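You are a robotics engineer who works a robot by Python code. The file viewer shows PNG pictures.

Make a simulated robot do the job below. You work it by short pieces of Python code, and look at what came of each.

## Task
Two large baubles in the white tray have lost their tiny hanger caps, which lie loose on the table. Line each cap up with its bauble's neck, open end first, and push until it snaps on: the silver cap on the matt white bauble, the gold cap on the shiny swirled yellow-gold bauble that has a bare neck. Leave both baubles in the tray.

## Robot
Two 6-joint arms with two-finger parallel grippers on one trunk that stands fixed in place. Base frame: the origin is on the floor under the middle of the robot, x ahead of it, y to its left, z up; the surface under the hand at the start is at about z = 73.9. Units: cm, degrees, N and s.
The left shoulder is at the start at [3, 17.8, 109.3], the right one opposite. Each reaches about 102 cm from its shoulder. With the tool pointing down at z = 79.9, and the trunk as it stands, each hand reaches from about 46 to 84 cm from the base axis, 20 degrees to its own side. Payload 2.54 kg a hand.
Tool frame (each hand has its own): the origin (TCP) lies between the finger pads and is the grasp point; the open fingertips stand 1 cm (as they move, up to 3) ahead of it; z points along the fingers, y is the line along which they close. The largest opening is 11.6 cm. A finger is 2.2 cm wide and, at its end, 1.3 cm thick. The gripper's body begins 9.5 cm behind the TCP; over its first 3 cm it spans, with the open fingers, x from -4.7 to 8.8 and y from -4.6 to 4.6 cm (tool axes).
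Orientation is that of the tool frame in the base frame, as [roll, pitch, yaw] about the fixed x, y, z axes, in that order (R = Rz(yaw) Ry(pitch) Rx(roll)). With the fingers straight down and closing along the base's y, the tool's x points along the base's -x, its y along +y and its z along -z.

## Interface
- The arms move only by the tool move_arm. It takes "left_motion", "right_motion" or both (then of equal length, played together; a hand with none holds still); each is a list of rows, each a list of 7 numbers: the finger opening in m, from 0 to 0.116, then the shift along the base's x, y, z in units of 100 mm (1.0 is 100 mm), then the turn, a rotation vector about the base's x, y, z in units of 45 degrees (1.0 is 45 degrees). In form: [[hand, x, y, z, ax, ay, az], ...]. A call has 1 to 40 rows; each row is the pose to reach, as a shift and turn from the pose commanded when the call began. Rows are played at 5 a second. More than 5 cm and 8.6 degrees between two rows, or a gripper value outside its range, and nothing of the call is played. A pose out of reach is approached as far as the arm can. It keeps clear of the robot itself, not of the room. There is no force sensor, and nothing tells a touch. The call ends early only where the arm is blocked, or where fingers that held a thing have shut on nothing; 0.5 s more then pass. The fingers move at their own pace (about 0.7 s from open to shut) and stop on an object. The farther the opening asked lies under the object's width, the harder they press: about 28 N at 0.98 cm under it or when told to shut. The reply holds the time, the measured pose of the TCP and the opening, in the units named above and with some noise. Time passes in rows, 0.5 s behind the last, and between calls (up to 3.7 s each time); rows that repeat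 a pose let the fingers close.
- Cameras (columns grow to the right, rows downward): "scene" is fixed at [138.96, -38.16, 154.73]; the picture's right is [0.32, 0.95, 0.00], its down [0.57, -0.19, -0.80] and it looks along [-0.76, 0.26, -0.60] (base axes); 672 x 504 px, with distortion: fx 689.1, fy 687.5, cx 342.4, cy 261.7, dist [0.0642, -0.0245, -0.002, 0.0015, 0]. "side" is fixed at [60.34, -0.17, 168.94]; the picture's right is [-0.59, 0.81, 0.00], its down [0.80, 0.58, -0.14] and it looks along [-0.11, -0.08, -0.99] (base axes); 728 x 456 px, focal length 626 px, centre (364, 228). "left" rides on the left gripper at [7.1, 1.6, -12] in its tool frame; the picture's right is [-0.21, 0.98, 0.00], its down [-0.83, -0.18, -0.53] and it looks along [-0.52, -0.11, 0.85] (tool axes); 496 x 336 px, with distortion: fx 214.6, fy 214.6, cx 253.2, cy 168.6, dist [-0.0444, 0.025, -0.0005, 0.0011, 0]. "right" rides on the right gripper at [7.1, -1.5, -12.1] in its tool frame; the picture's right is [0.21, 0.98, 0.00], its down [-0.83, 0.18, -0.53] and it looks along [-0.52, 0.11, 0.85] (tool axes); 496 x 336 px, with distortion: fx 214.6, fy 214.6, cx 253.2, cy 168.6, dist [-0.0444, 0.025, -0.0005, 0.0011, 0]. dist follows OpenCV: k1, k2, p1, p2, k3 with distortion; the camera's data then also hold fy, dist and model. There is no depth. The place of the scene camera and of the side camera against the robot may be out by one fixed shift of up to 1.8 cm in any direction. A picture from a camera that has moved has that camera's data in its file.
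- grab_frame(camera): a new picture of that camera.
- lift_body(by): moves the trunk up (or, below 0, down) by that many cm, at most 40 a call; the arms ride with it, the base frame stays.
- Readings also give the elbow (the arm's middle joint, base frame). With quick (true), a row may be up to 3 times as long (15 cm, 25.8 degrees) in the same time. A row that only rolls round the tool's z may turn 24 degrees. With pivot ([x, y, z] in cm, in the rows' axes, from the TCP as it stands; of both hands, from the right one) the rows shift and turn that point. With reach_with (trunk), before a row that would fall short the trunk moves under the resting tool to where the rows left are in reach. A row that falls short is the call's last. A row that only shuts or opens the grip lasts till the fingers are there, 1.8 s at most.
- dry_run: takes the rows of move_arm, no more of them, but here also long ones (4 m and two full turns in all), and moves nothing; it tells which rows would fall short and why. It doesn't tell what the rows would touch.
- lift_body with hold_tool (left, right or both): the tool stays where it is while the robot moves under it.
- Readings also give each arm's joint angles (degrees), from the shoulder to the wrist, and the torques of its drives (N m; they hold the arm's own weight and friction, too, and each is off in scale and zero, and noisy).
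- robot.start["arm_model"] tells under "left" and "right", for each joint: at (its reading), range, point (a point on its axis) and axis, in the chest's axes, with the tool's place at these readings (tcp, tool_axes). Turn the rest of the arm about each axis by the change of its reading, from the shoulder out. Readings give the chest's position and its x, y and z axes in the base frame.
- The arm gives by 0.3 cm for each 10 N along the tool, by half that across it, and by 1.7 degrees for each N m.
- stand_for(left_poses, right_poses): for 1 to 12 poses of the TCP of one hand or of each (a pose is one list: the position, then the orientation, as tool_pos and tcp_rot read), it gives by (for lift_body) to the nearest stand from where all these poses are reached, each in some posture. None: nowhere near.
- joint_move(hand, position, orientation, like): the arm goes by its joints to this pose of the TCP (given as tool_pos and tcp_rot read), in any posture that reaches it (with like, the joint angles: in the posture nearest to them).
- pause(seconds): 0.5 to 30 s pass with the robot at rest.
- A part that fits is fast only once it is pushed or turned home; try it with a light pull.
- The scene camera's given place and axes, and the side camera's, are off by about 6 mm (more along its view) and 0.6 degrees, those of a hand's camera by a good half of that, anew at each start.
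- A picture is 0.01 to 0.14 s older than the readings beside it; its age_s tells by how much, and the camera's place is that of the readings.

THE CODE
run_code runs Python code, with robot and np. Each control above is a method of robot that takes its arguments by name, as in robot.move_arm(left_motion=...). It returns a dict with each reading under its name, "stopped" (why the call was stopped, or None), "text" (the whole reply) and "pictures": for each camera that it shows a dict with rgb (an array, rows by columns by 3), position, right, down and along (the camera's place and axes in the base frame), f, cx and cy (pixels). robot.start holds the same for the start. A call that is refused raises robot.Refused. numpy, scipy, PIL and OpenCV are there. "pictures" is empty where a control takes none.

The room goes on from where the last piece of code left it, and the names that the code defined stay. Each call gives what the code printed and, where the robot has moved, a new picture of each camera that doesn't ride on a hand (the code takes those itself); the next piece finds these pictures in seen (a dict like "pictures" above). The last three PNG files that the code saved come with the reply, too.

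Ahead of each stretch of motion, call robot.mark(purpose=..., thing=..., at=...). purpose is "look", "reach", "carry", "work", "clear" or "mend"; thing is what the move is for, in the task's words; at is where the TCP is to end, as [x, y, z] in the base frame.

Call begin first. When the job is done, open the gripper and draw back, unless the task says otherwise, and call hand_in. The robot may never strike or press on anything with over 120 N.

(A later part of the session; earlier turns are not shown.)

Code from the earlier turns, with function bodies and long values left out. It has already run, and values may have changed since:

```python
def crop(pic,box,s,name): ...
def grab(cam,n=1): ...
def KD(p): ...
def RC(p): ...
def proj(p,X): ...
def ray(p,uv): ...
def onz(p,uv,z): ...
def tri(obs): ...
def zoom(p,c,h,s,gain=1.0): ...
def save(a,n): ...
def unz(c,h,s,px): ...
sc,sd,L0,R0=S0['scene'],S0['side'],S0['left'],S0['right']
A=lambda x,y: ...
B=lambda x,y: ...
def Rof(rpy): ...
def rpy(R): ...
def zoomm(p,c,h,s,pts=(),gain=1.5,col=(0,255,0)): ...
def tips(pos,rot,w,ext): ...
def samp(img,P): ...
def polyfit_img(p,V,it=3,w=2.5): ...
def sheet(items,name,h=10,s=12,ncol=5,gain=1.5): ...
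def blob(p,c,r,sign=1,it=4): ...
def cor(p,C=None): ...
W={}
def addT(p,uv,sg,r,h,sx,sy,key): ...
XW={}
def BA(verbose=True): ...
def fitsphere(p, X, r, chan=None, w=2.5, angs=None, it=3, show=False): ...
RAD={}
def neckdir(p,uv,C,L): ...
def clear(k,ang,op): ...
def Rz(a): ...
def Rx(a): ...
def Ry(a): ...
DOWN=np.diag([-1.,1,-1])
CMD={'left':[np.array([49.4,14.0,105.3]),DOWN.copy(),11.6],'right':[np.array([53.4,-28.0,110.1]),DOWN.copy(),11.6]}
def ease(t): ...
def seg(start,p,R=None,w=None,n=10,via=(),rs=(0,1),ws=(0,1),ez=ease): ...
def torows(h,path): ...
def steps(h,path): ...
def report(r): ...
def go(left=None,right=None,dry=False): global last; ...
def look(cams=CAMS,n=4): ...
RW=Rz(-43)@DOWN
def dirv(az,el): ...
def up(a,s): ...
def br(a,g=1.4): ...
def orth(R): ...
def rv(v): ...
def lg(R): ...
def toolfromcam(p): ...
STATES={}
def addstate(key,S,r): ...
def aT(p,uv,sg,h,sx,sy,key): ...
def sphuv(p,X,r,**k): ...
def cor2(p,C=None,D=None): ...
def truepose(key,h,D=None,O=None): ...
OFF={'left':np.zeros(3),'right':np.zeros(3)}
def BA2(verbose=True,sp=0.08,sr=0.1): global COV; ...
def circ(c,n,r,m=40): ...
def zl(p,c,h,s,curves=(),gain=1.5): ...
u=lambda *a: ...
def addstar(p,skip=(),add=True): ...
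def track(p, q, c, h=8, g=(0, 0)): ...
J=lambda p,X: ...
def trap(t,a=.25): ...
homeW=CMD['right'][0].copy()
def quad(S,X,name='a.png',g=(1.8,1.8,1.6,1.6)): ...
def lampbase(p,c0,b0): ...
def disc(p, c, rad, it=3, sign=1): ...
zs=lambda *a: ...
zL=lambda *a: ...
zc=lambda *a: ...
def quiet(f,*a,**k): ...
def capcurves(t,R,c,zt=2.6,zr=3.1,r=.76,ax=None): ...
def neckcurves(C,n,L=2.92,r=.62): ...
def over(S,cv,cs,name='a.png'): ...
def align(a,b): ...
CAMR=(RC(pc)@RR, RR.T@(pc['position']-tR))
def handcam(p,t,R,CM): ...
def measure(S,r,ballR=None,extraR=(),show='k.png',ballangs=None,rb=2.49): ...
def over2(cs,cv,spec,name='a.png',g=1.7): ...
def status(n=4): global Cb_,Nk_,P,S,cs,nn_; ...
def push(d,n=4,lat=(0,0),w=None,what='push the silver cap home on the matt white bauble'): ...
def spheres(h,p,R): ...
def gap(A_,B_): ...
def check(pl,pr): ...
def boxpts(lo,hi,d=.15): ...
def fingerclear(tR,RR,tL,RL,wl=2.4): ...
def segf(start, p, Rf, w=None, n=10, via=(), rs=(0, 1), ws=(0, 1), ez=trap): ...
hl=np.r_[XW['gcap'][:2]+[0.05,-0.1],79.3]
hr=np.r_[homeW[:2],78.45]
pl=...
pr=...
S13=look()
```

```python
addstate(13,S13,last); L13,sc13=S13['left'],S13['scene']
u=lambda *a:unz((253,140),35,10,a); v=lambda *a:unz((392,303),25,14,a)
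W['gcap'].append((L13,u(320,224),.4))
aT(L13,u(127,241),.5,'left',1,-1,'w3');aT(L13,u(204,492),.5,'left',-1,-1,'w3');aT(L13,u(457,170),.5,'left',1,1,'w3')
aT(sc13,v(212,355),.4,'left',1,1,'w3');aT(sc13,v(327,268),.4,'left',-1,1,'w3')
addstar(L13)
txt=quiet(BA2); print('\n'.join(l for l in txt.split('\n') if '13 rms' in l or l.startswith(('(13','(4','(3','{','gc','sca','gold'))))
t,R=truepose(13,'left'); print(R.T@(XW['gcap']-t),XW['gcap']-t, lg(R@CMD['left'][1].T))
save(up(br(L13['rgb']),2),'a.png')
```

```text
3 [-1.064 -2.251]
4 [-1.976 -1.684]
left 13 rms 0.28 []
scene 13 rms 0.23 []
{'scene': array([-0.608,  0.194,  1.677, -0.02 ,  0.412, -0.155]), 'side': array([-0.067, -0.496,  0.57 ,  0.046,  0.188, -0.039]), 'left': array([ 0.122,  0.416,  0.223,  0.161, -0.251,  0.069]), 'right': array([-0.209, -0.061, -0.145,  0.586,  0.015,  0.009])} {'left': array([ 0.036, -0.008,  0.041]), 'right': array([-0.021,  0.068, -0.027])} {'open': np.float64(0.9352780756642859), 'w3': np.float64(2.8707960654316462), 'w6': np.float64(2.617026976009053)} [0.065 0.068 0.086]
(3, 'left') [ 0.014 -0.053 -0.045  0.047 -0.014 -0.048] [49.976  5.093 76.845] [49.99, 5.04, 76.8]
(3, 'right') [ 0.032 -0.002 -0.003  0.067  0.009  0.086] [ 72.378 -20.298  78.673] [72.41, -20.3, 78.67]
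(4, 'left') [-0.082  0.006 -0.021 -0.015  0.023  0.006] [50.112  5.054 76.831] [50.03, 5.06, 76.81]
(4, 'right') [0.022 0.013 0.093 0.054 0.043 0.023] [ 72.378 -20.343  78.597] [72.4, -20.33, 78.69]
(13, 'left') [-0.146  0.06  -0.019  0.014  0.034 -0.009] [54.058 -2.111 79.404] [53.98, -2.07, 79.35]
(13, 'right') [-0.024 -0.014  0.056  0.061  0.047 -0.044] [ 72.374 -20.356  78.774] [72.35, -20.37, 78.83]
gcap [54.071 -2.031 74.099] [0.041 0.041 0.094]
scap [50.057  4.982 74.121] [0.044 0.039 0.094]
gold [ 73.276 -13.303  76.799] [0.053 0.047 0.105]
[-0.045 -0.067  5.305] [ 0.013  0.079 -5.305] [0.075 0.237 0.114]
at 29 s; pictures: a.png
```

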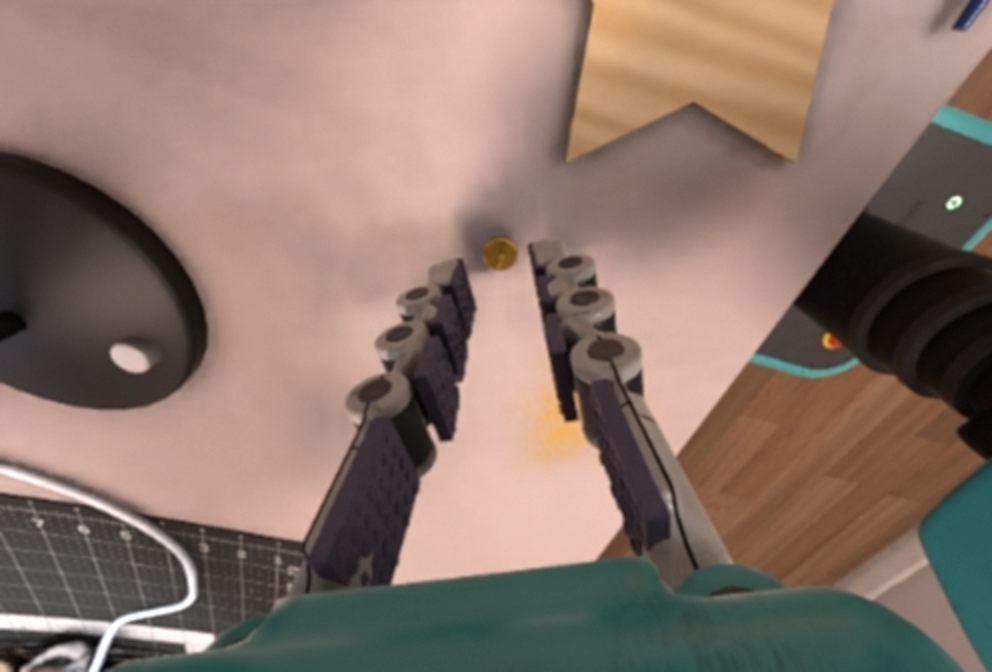

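```python
gl=np.r_[CMD['left'][0][:2]+[0.03,0.07],76.6]
p0=CMD['right'][0]; p1=p0-[0,0,.2]
pr=[[p1,RW,4.15],[p1,RW,5.1],[p1,RW,6.0],[p1+[0,0,.05],RW,6.0]]; pr+=seg(pr[-1],np.r_[p1[:2],84.5],n=6)
pl=seg(CMD['left'],gl,w=2.05,n=10,ws=(.2,.3))
robot.mark(purpose='clear',thing='matt white bauble in the tray (left hand down round the gold cap)',at=[round(float(v),1) for v in pr[-1][0]])
r=go(pl,pr)
S14=look()
for h in ['left','right']: t,R=toolfromcam(S14[h]); print(h,t+R@OFF[h],rpy(R))
save(np.vstack([np.hstack([zoom(S14['left'],(255,150),35,10,1.5),zoom(S14['scene'],(392,309),25,14,1.6)]),np.hstack([zoom(S14['right'],(270,130),70,5,1.5),zoom(S14['scene'],(322,405),50,7,1.6)])]),'a.png')
```

```text
stopped None t 31.7 chest [0.4, -0.11, 109.19]
left pos [54.1, -1.82, 76.83] err [-0.041  0.223  0.23 ] roterr [-0.09 -0.05  0.2 ] w 2.0 
    j [-21.1, 53.7, 0.0, 150.8, 0.0, 89.8, 141.1] tq [2.05, -21.22, 1.12, -5.16, -0.56, 0.39, 0.15]
right pos [72.25, -20.35, 84.82] err [-0.251 -0.017  0.32 ] roterr [-0.01  0.28  0.  ] w 5.98 
    j [2.0, 61.0, 0.0, 120.8, 0.0, 90.0, 40.9] tq [-0.41, -23.56, 0.97, -14.66, -0.13, 0.03, 0.2]
left [54.273 -1.843 76.882] [-179.956   -0.066  -59.812]
right [ 72.23  -20.28   84.659] [-179.893   -0.044  137.087]
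at 32 s; pictures: scene, side, a.png
```

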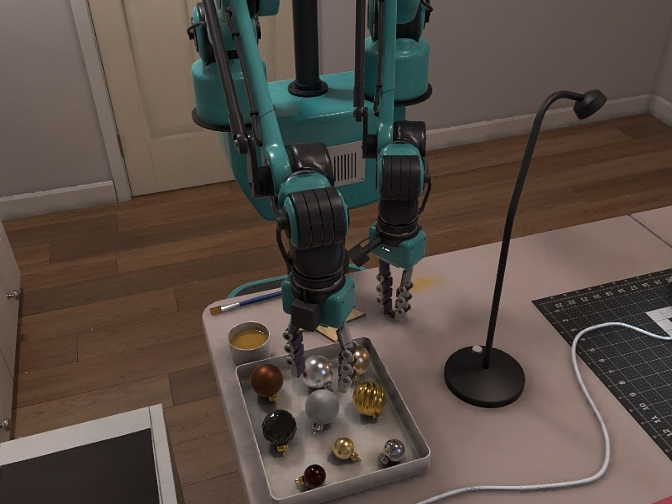

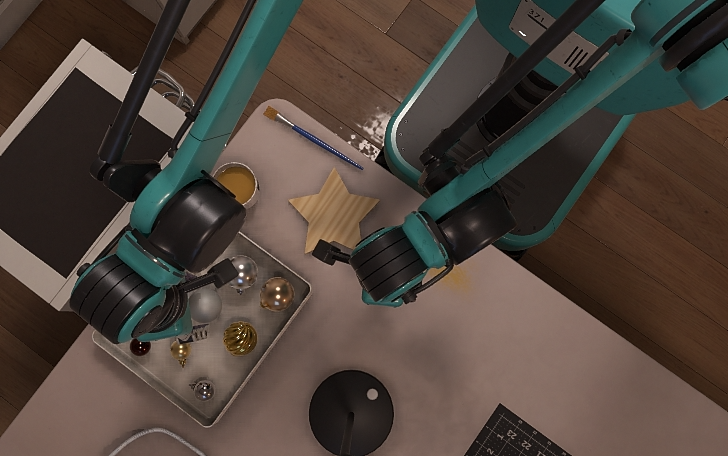

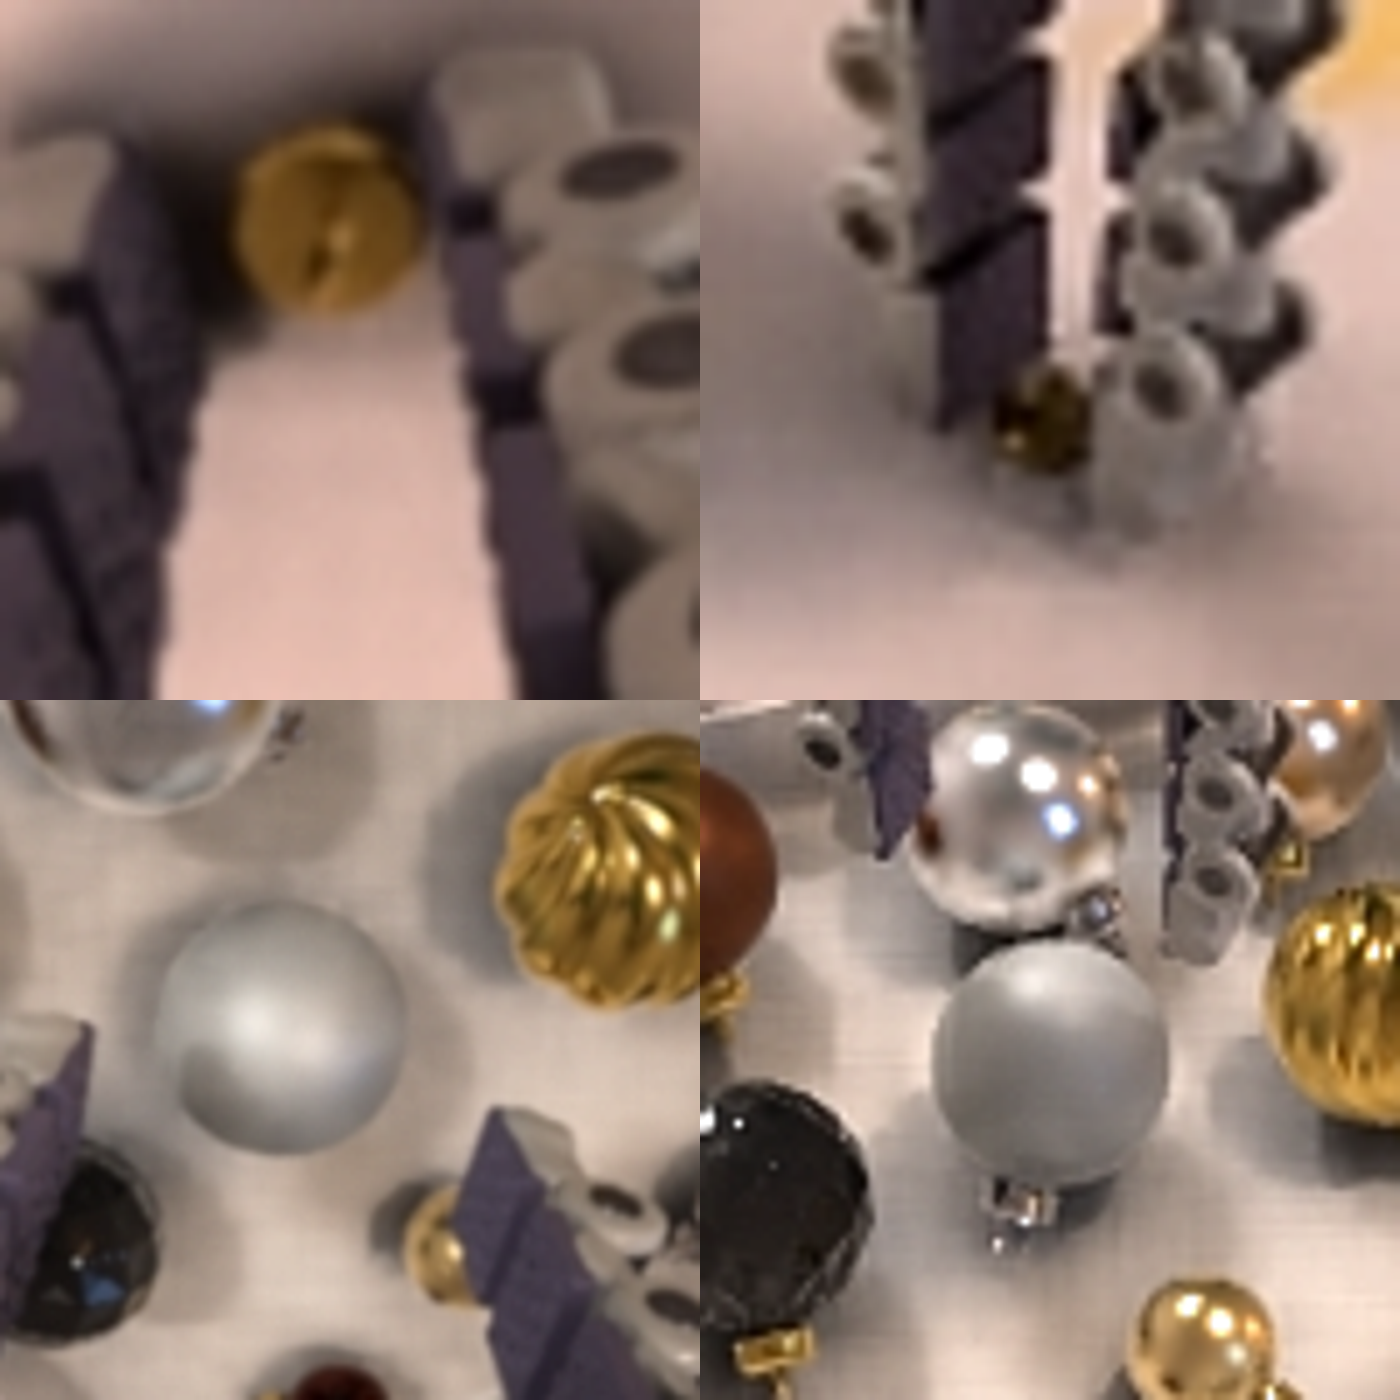

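```python
robot.mark(purpose='reach',thing='gold cap',at=[round(float(v),1) for v in CMD['left'][0]])
r=go(seg(CMD['left'],CMD['left'][0]+[-0.04,-0.02,0.0],w=0.65,n=3))
S15=look()
save(np.hstack([zoom(S15['left'],(255,150),35,10,2),zoom(S15['scene'],(392,309),25,14,1.8)]),'a.png')
RG=Rz(55)@DOWN; nG=RG.T@dirv(8,-32); bG=np.array([0,0,1.85])
M2=np.array([53.,-7.5,103.5]); n2=dirv(90,17)
Rm2=rv(-20*n2)@Rx(49)@Rz(82)@RG
print(Rm2@nG,'zR',Rm2[:,2],'near finger',-Rm2[:,1])
Lm2=Rx(-73)@Rz(120)@DOWN
print([(y,round(fingerclear(-Rm2@bG,Rm2,n2*(2.54+3.25),Rx(-73)@Rz(y)@DOWN),2)) for y in (100,110,115,120,130,140,150)])
tl2=M2+n2*(2.93+2.0+3.25)
hg=np.r_[XW['gold'][:2]+[0.13,-0.02],84.0]
pl=segf(CMD['left'],tl2,lambda s:Rx(-73*s)@Rz(120)@DOWN,None,18,via=[CMD['left'][0]+[0,0,10],tl2+[-3,3,-4]],rs=(.1,1))
pr=seg(CMD['right'],hg,RG,5.7,18,via=[(CMD['right'][0]+hg)/2+[0,0,1.5]],ws=(0.5,.55),rs=(0,1),ez=trap)
check(pl,pr); go(pl,pr,dry=True)
r=robot.dry_run(left_motion=torows('left',[[tl2,Lm2,1]]),right_motion=torows('right',[[M2-Rm2@bG,Rm2,5]])); print(r['text'])
```

```text
stopped None t 33.5 chest [0.4, -0.09, 109.18]
left pos [54.07, -1.82, 76.91] err [-0.031  0.243  0.31 ] roterr [ 0.05 -0.09  0.2 ] w 1.47 
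    j [-21.2, 53.6, 0.0, 151.0, -0.1, 89.8, 141.3] tq [1.36, -20.31, 1.21, -5.65, -0.12, 0.32, 0.17]
right pos [72.24, -20.33, 84.83] err [-0.261  0.003  0.33 ] roterr [-0.01  0.28  0.  ] w 5.98 
    j [2.0, 61.0, 0.0, 120.8, 0.0, 90.0, 40.9] tq [0.0, -23.14, 0.73, -14.35, -0.13, 0.06, 0.16]
[0.    0.956 0.292] zR [ 0.29   0.74  -0.607] near finger [0.508 0.418 0.753]
[(100, np.float64(0.18)), (110, np.float64(0.42)), (115, np.float64(0.54)), (120, np.float64(0.66)), (130, np.float64(0.83)), (140, np.float64(0.6)), (150, np.float64(0.37))]
lamp-left [13.1 13.1 12.9 12.1 10.9  9.1  8.   7.1  5.8  4.9  4.4  4.2  4.1  3.9
  3.6  3.4  3.2  3.2]
lamp-right 11.3
arms [ 8.   7.6  7.1  6.9  7.7  8.5  8.6  9.4 10.8 12.4 13.6 12.9 11.6 10.4
  9.4  8.7  8.2  8. ]
[(np.float64(2.6542955261992254), np.float64(6.008230452674904)), (np.float64(0.5452906090475977), np.float64(7.259259259259287))]
every row is in reach
right hand would fall short: row 1 (row 1: joint 6 at its end (1 is at the shoulder); short by 5.9 cm and 34.0 degrees; another posture of the arm reaches the last pose; with reach_with the robot looks for a place from which the rows are in reach)
at 34 s; pictures: scene, side, a.png
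```

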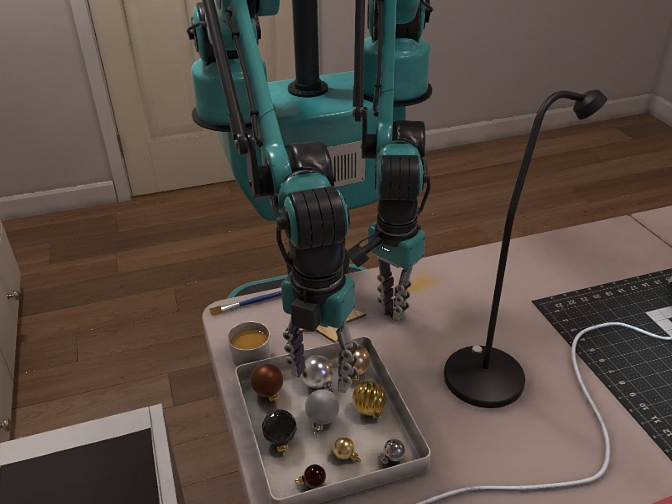

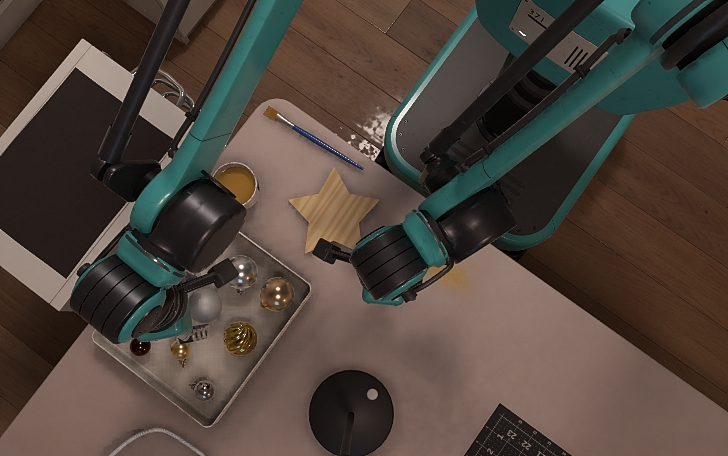

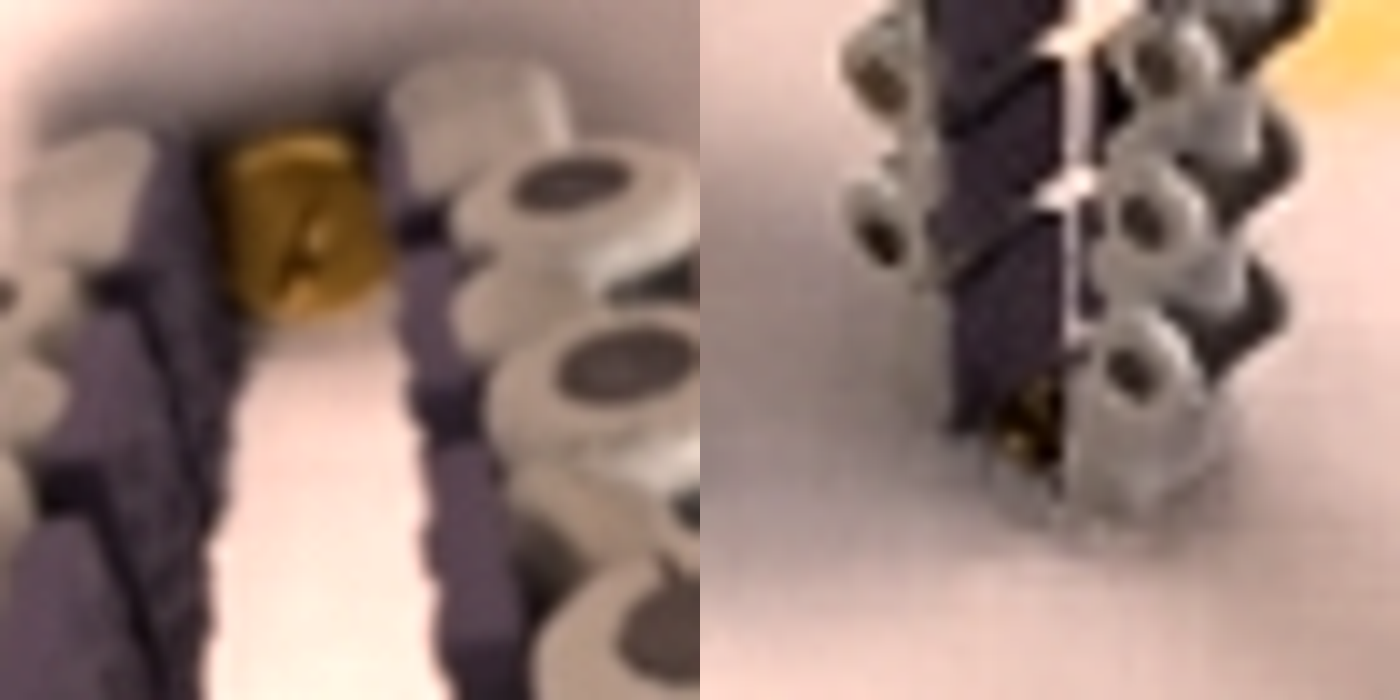

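```python
M2=np.array([52.3,-8.,103.5]); tl2=M2+n2*(2.93+2.2+3.25)
Rf2=lambda s:rv(-20*s*n2)@Rx(49*s)@Rz(82*s)@RG
r=robot.dry_run(left_motion=torows('left',[[tl2,Lm2,1]]*4),right_motion=torows('right',[[hg,RG,5],[hg-[0,0,5.5],RG,5],[hg+[-6,0,12],Rf2(.4),5],[M2-Rm2@bG,Rm2,5]])); print(r['text'])
assert 'every row' in r['text']
pl=segf(CMD['left'],tl2,lambda s:Rx(-73*s)@Rz(120)@DOWN,None,17,via=[CMD['left'][0]+[0,0,10],tl2+[-2,3,-4]],rs=(.1,1))
pr=seg(CMD['right'],hg,RG,5.68,17,via=[(CMD['right'][0]+hg)/2+[0,0,1.5]],ws=(0.5,.52),rs=(0,1),ez=trap)
check(pl,pr)
robot.mark(purpose='reach',thing='swirled yellow-gold bauble (left hand raises the gold cap)',at=[round(float(v),1) for v in hg])
r=go(pl,pr)
```

```text
right hand would fall short: row 4 (row 4: joint 6 at its end (1 is at the shoulder); short by 2.0 cm and 34.0 degrees; another posture of the arm reaches the last pose; with reach_with the robot looks for a place from which the rows are in reach)
Traceback (most recent call last):
  File "code48", line 5, in <module>
    assert 'every row' in r['text']
           ^^^^^^^^^^^^^^^^^^^^^^^^
AssertionError
at 34 s; pictures: scene, side
```

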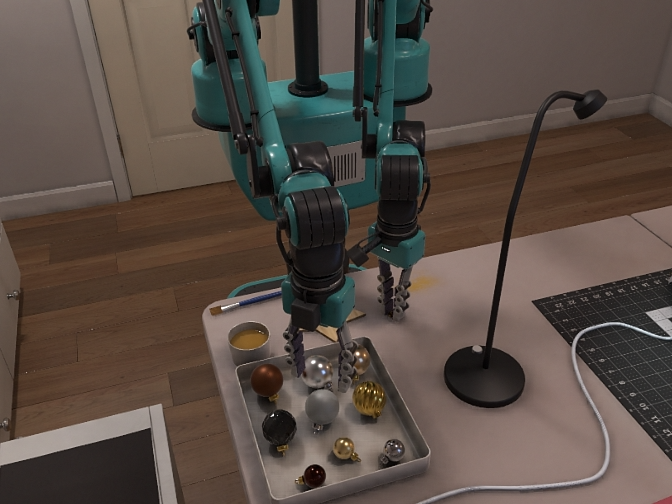

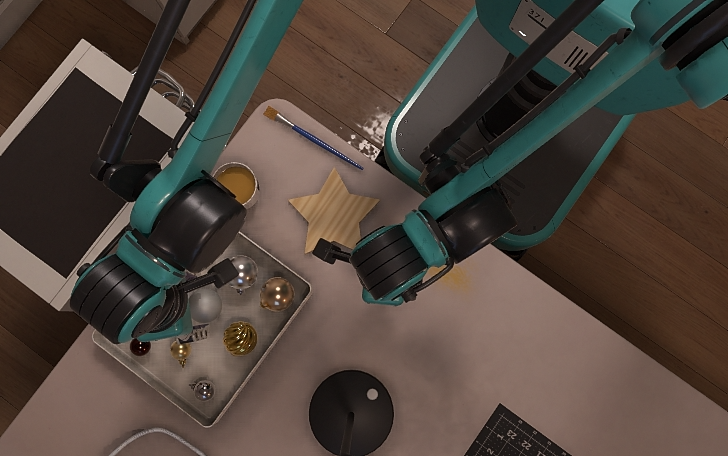

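```python
S16=look(); addstate(16,S16,last); R16=S16['right']; ims=[]
for k,ch in [('white',None),('gold',[.5,.5,-1]),('ssilver',None),('red',None)]:
    uv,al,E,m=sphuv(R16,XW[k],RAD[k] if k!='gold' else 2.45,w=3.5,chan=ch); print(k,uv,uv-proj(cor(R16),XW[k])[0],np.sin(al)*np.linalg.norm(XW[k]-cor(R16)['position']),m); ims.append(zoomm(R16,uv,36,5,E))
    if k=='gold': uvG=uv
save(np.hstack(ims),'a.png')
save(up(br(np.vstack([S16['left']['rgb'],R16['rgb']])),2),'b.png')
t,R=toolfromcam(R16); t=t+R@OFF['right']; print(t,rpy(R))
pc=handcam(R16,t,R,CAMR); print('gold in tool',R.T@(onz(pc,uvG,76.8)-t),onz(pc,uvG,76.8)-t,XW['gold']-(t+last['right_tool_pos'])/2)
print(lampbase(S16['side'],(351,413),(372,394)))
```

```text
white [255.828 125.825] [-0.406  2.236] 2.4585404825124675 0.1120603742786538
gold [325.499  95.042] [-1.574  0.82 ] 2.4070259087681896 0.23947344449946695
ssilver [352.243 161.365] [-2.132 -0.623] 1.438221142265915 0.2888877270918942
red [267.261 203.041] [-0.514  0.038] 1.3686201487095637 0.11220749044418288
[ 72.232 -20.262  84.66 ] [-179.89    -0.034  137.087]
gold in tool [3.87  5.713 7.852] [ 1.042  6.811 -7.86 ] [ 1.04   6.993 -7.946]
(array([72.525,  5.91 ,  6.127]), array([68.481,  6.721, 76.26 ]), np.float64(168.64990662356118))
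at 34 s; pictures: a.png, b.png
```

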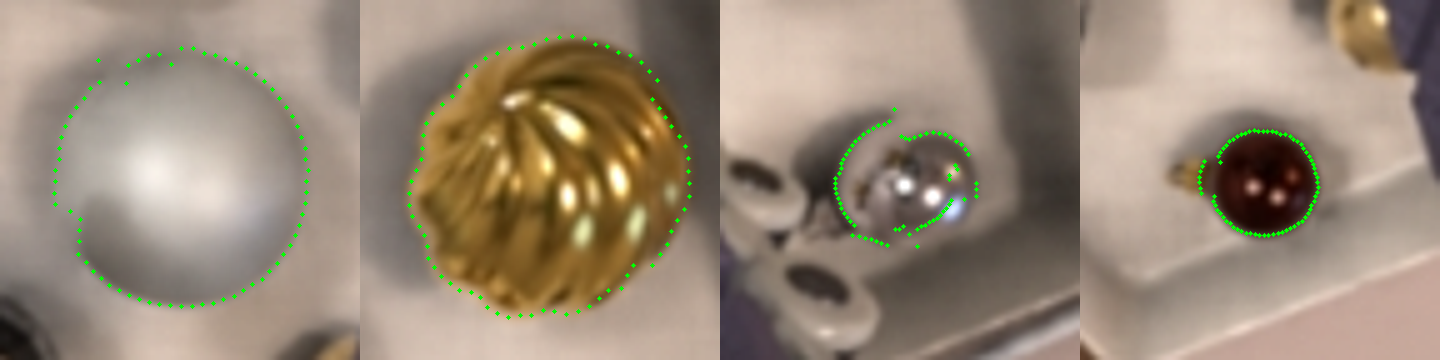

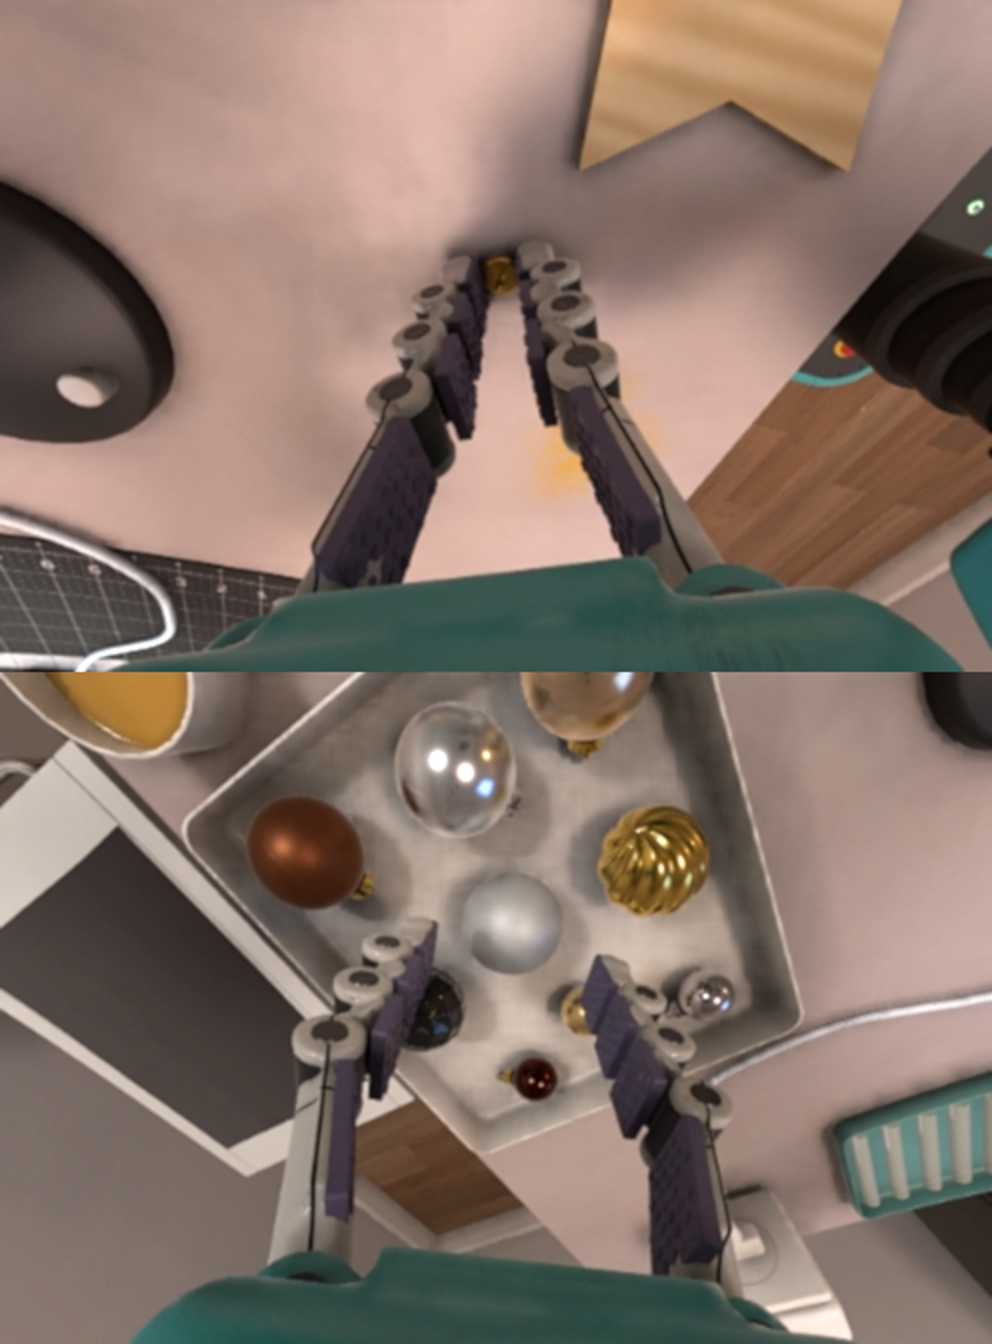

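```python
del STATES[16]
def torows(h,path):
    p0,R0_,_=CMD[h]; out=[]; prev=np.zeros(3)
    for p,R,w in path:
        v=lg(R@R0_.T); a=np.linalg.norm(v)
        if a>1e-6:
            v2=v*(a-360)/a
            if np.linalg.norm(v2-prev)<np.linalg.norm(v-prev): v=v2
        prev=v; out.append([float(min(w/100,0.116))]+((p-p0)/10).tolist()+(v/45).tolist())
    return out
r=robot.dry_run(left_motion=torows('left',[[tl2,Lm2,1]]*4),right_motion=torows('right',[[hg,RG,5],[hg-[0,0,5.5],RG,5],[hg+[-6,0,12],Rf2(.4),5],[M2-Rm2@bG,Rm2,5]])); print(r['text'])
assert 'every row' in r['text']
pl=segf(CMD['left'],tl2,lambda s:Rx(-73*s)@Rz(120)@DOWN,None,17,via=[CMD['left'][0]+[0,0,10],tl2+[-2,3,-4]],rs=(.1,1))
pr=seg(CMD['right'],hg,RG,5.68,17,via=[(CMD['right'][0]+hg)/2+[0,0,1.5]],ws=(0.5,.52),rs=(0,1),ez=trap)
check(pl,pr)
robot.mark(purpose='reach',thing='swirled yellow-gold bauble (left hand raises the gold cap)',at=[round(float(v),1) for v in hg])
r=go(pl,pr)
```

```text
every row is in reach
lamp-left [13.1 13.  12.8 11.8 10.3  8.6  7.6  6.5  5.3  4.7  4.4  4.3  4.2  4.1
  3.9  3.8  3.8]
lamp-right 11.3
arms [ 8.   7.5  7.   7.   8.2  8.4  8.8  9.9 11.4 12.9 13.2 11.9 10.7  9.6
  8.9  8.4  8.2]
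stopped None t 38.3 chest [0.44, 0.04, 109.03]
left pos [52.39, 0.48, 106.24] err [0.09  0.466 0.29 ] roterr [-0.22  0.12  0.09] w 1.47 
    j [7.0, 32.3, 0.0, 141.4, 73.1, 96.6, 118.0] tq [1.04, -18.31, 1.73, -7.66, 1.47, 0.32, 0.24]
right pos [73.26, -13.24, 84.19] err [-0.146  0.083  0.19 ] roterr [-0.11  0.2  -0.4 ] w 5.67 
    j [-3.7, 63.5, 0.0, 119.3, -0.1, 90.0, -51.0] tq [-0.3, -23.54, 0.82, -14.16, -0.14, 0.06, 0.2]
at 38 s; pictures: scene, side
```

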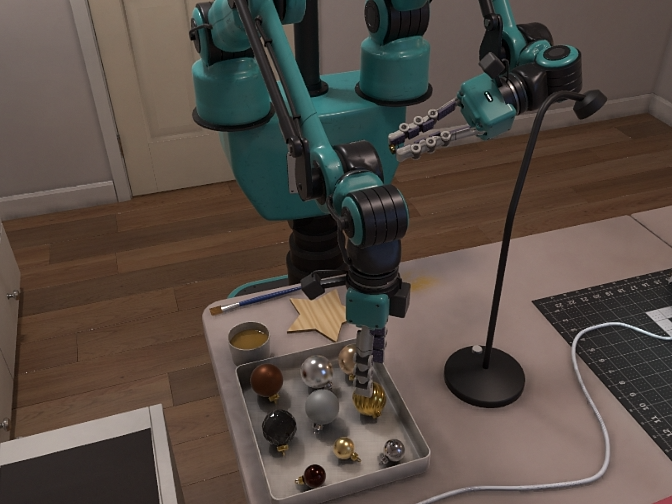

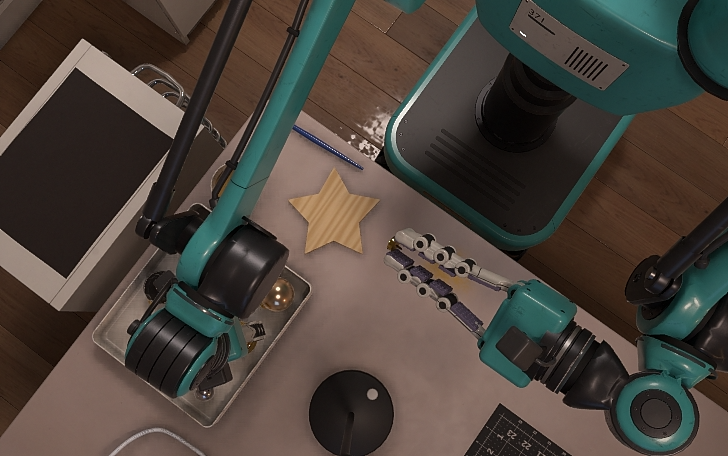

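```python
S16=look(); addstate(16,S16,last); R16=S16['right']; ims=[]
for k,ch in [('champ',None),('gold',[.5,.5,-1]),('sgold',[.5,.5,-1]),('silver',None)]:
    uv,al,E,m=sphuv(R16,XW[k],RAD[k] if k!='gold' else 2.45,w=3.5,chan=ch); print(k,uv,uv-proj(cor(R16),XW[k])[0],np.sin(al)*np.linalg.norm(XW[k]-cor(R16)['position']),m); ims.append(zoomm(R16,uv,36,5,E))
    if k=='gold': uvG=uv
save(np.hstack(ims),'a.png')
save(up(br(np.vstack([S16['left']['rgb'],R16['rgb']])),2),'b.png')
t,R=toolfromcam(R16); t=t+R@OFF['right']; print(t,rpy(R))
pc=handcam(R16,t,R,CAMR); print('gold in tool',R.T@(onz(pc,uvG,76.8)-t),onz(pc,uvG,76.8)-t,XW['gold']-(t+last['right_tool_pos'])/2)
print(lampbase(S16['side'],(351,413),(372,394)))
```

```text
champ [341.6    94.465] [-0.284  0.927] 2.478341303143441 0.10009710550956573
gold [254.916 123.577] [0.329 0.669] 2.398907684524656 0.3396024206450129
sgold [164.144  88.034] [1.549 1.078] 1.459237972013534 0.09324304710344314
silver [317.932  19.651] [0.092 1.771] 2.4690487900682947 0.23250663796301718
[ 73.265 -13.197  84.082] [ 179.887   -0.147 -125.36 ]
gold in tool [ 0.003 -0.04   7.282] [ 0.008 -0.032 -7.282] [ 0.014 -0.084 -7.337]
(array([72.524,  5.907,  6.125]), array([68.479,  6.72 , 76.26 ]), np.float64(168.64166462936785))
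at 38 s; pictures: a.png, b.png
```

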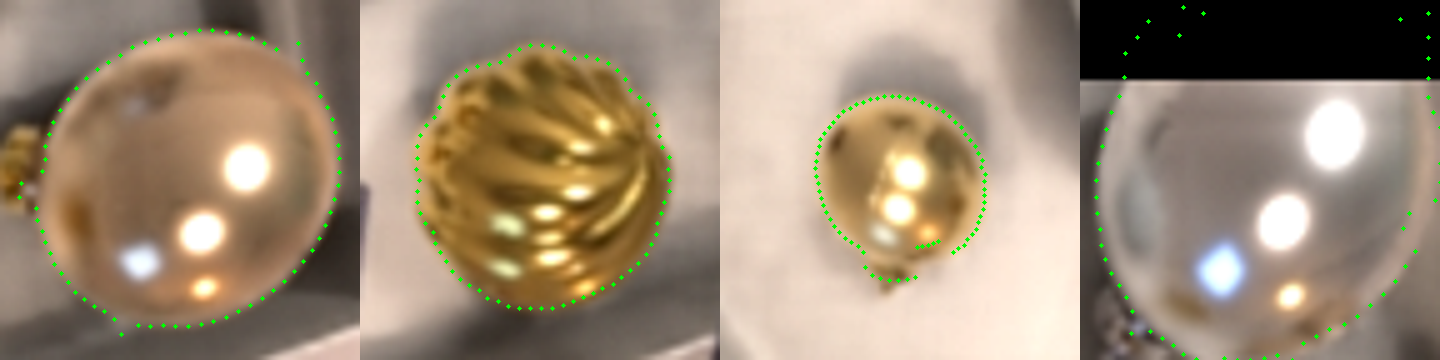

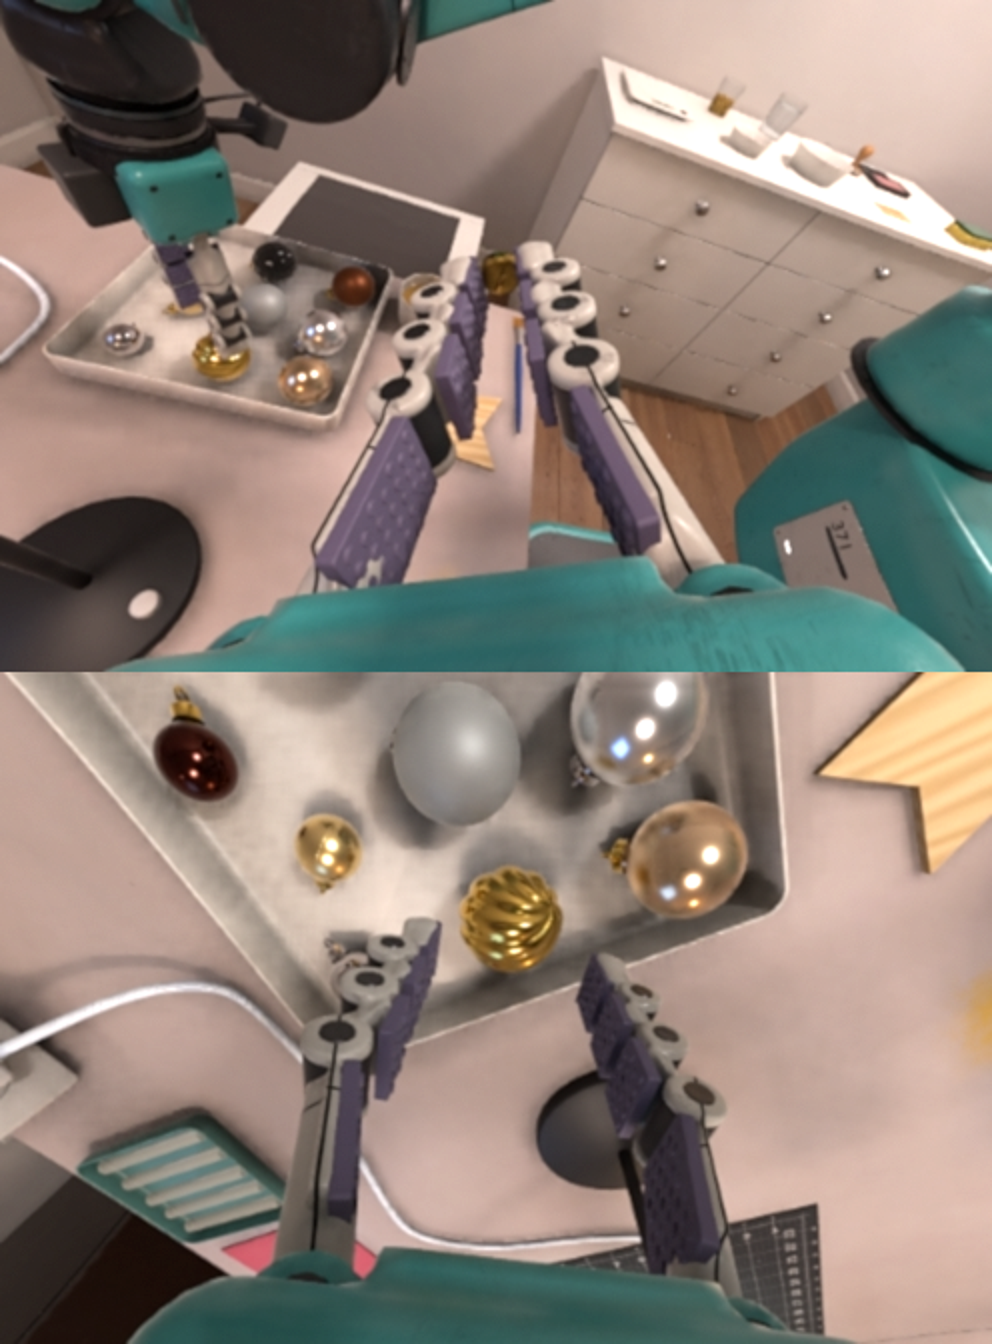

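```python
homeG=CMD['right'][0]+[-0.07,-0.06,-5.45]
pr=seg(CMD['right'],homeG,n=7); pr+=[[homeG,RG,5.68],[homeG,RG,5.0],[homeG,RG,4.5],[homeG,RG,4.05]]
robot.mark(purpose='reach',thing='swirled yellow-gold bauble',at=[round(float(v),1) for v in homeG])
r=go(None,pr)
S17=look()
save(np.hstack([zoom(S17['right'],(255,160),70,4,1.5),zoom(S17['scene'],(370,400),40,7,1.6),zoom(S17['left'],(110,175),40,7,1.5)]),'a.png')
tr2=M2-Rm2@bG
pr=segf(CMD['right'],tr2,Rf2,None,22,via=[homeG+[0,0,14],homeG+[-2,-4,24],tr2+[1,-9,0]],rs=(.2,.97))
check(None,pr); print(steps('right',pr))
for b in pr[:9]: print(b[0],lg(b[1]@RG.T))
```

```text
stopped None t 41.0 chest [0.43, 0.05, 109.03]
left pos [52.38, 0.5, 106.24] err [0.08  0.486 0.29 ] roterr [-0.22  0.12  0.09] w 1.47 
    j [7.0, 32.3, 0.0, 141.4, 73.1, 96.6, 118.0] tq [1.0, -17.99, 1.2, -7.56, 1.47, 0.25, 0.2]
right pos [73.16, -13.3, 78.82] err [-0.176  0.083  0.27 ] roterr [-0.16  0.11  0.1 ] w 4.94 
    j [-3.7, 68.8, 0.0, 124.1, -0.2, 90.0, -51.4] tq [0.67, -23.42, 0.77, -13.25, -0.13, 0.39, 0.12]
lamp-left [3.8 3.8 3.8 3.8 3.8 3.8 3.8 3.8 3.8 3.8 3.8 3.8 3.8 3.8 3.8 3.8 3.8 3.8
 3.8 3.8 3.8 3.8]
lamp-right 11.3
arms [ 6.4  6.7  7.2  8.   8.7  9.7 11.1 12.8 13.6 13.3 13.1 12.4 11.3 10.1
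  8.5  6.9  5.3  3.9  2.7  1.8  1.3  1.1]
(np.float64(2.8334998277853183), np.float64(8.150977346117957))
[ 73.336 -13.383  78.858] [0. 0. 0.]
[ 73.33  -13.394  79.772] [0. 0. 0.]
[ 73.3   -13.438  81.266] [0. 0. 0.]
[ 73.206 -13.55   83.29 ] [0. 0. 0.]
[ 72.974 -13.765  85.771] [ 0.164 -0.064  0.255]
[ 72.498 -14.099  88.544] [ 1.158 -0.476  1.816]
[ 71.758 -14.496  91.157] [ 3.021 -1.349  4.815]
[ 70.743 -14.909  93.533] [ 5.683 -2.84   9.28 ]
[ 69.449 -15.302  95.666] [ 8.97  -5.135 15.151]
at 41 s; pictures: scene, side, a.png
```

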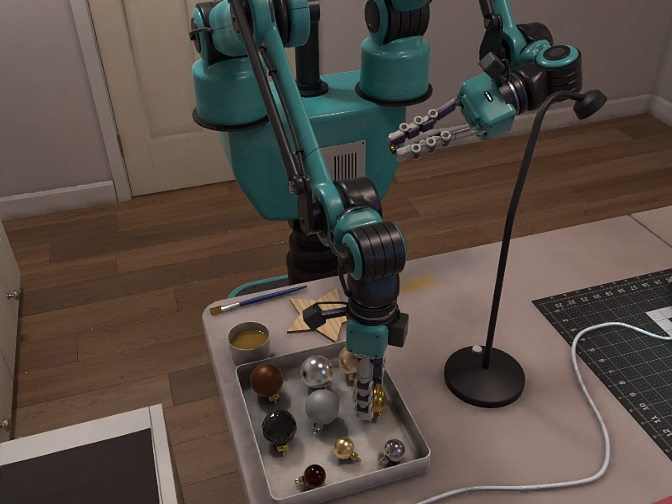

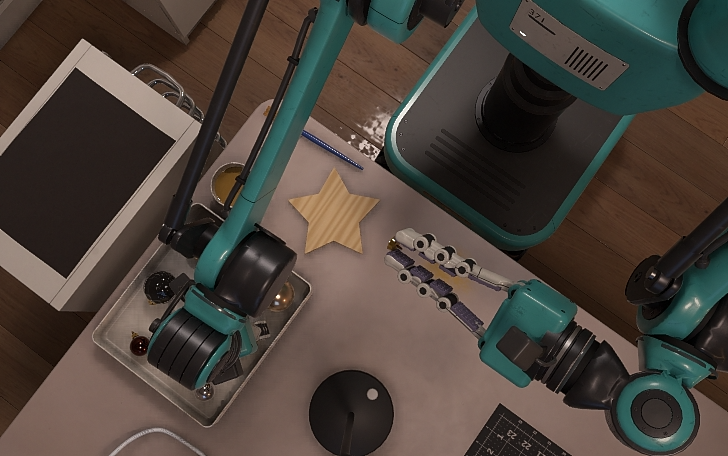

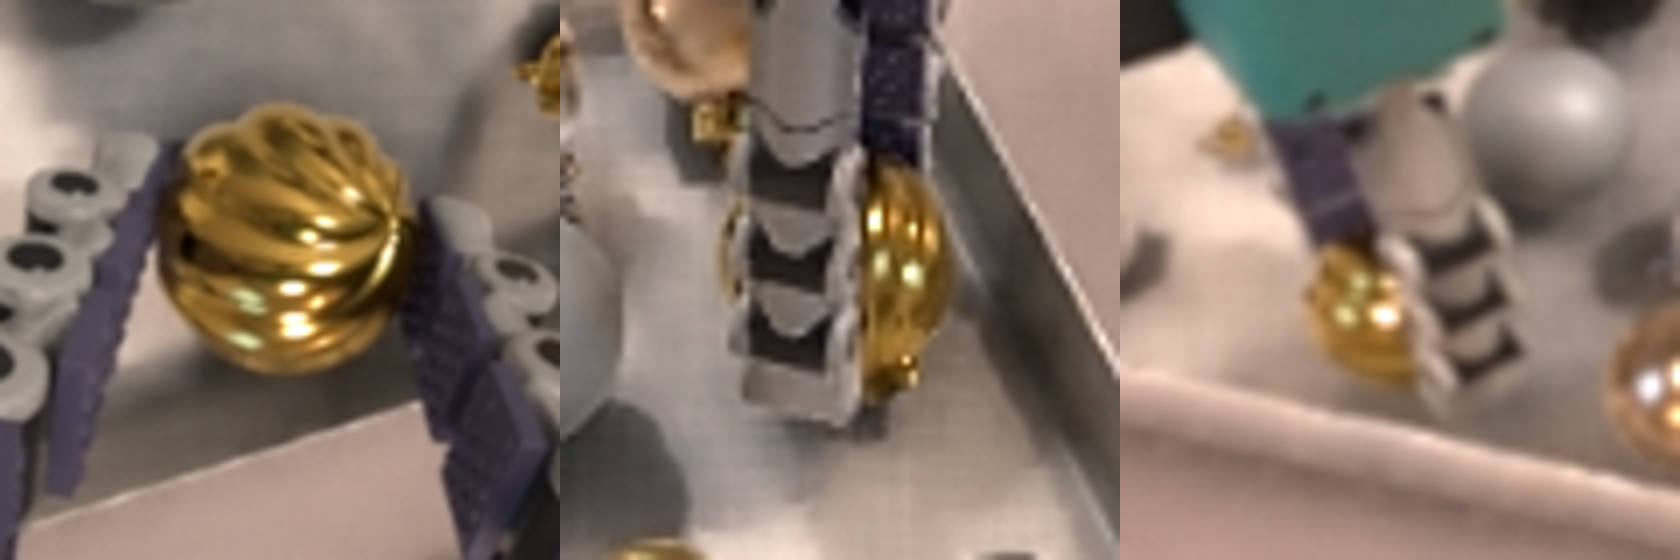

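```python
bG=np.array([0,0,1.95]); tr2=M2-Rm2@bG+[0.08,0.6,0.1]
pr=segf(CMD['right'],tr2,Rf2,None,22,via=[homeG+[0,0,14],homeG+[-2,-4,24],tr2+[1,-9,0]],rs=(.2,.97))
d=go(None,pr,dry=True); assert 'every row' in d['text']
robot.mark(purpose='carry',thing='swirled yellow-gold bauble to the gold cap',at=[round(float(v),1) for v in tr2])
r=go(None,pr)
```

```text
[(np.float64(2.834958760811158), np.float64(8.150977346117957))]
every row is in reach
stopped None t 45.8 chest [0.33, 0.05, 109.16]
left pos [52.39, 0.46, 106.24] err [0.09  0.446 0.29 ] roterr [-0.22  0.12  0.09] w 1.47 
    j [7.0, 32.5, 0.0, 141.3, 73.1, 96.6, 118.0] tq [1.12, -17.93, 1.11, -7.35, 1.46, 0.25, 0.25]
right pos [51.64, -8.86, 104.88] err [-0.174 -0.017  0.096] roterr [-0.14  0.15 -0.23] w 4.94 
    j [12.4, 15.1, 0.0, 135.5, 52.2, 82.7, -155.7] tq [-0.74, -12.09, 0.96, -12.25, 1.19, -0.18, 0.22]
at 46 s; pictures: scene, side
```

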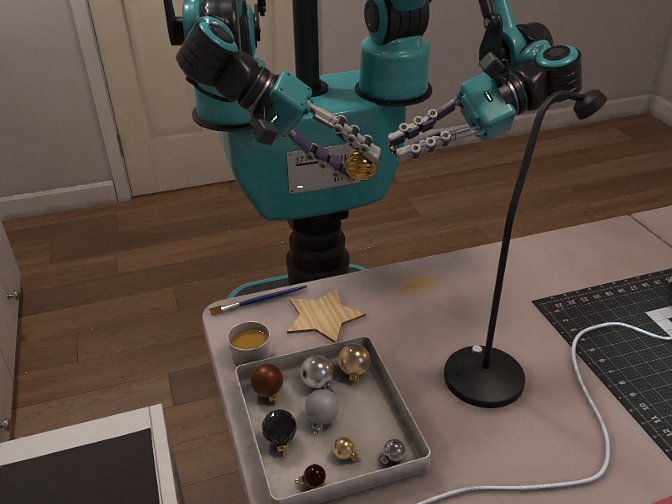

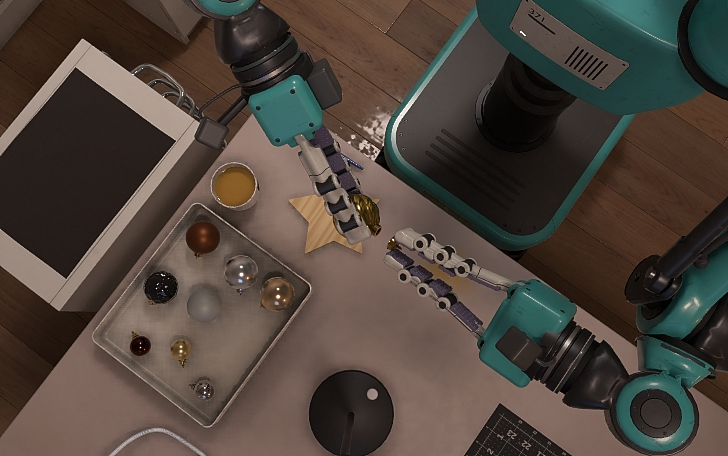

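```python
S18=look(n=5); ballG=bG.copy()
P,cs=measure(S18,last,None)
tR,RR=P['right']; tL,RL=P['left']; Cg=tR+RR@ballG; ng=RR@nG; Ng=Cg+2.93*ng
cen={c:proj(cs[c],Ng+1.0*ng)[0] for c in cs}; cen['left']=(251,128); print(cen)
save(np.vstack([np.hstack([zoom(cs['side'],cen['side'],25,14,1.6),zoom(cs['left'],cen['left'],25,14,1.6)]),np.hstack([zoom(cs['scene'],cen['scene'],25,14,1.7),zoom(S18['right'],(255,155),50,7,1.6)])]),'a.png')
print(lampbase(S18['side'],(351,413),(372,394)))
```

```text
20 rms 0.42 [('Ra1', 'side', [-0.1, 0.6]), ('Ra1', 'left', [-0.8, 0.0]), ('Ra2', 'side', [-2.2, -0.2]), ('Ra3', 'side', [0.5, -0.2])]
corr [ 0.067 -0.173 -0.032  0.032  0.021  0.074  0.036  0.065  0.011  0.114
  0.082  0.053]
{'side': array([386.246, 236.204]), 'scene': array([384.808, 152.531]), 'left': (251, 128)}
(array([72.521,  5.906,  6.124]), array([68.475,  6.707, 76.26 ]), np.float64(168.79452833446928))
at 46 s; pictures: k.png, a.png
```

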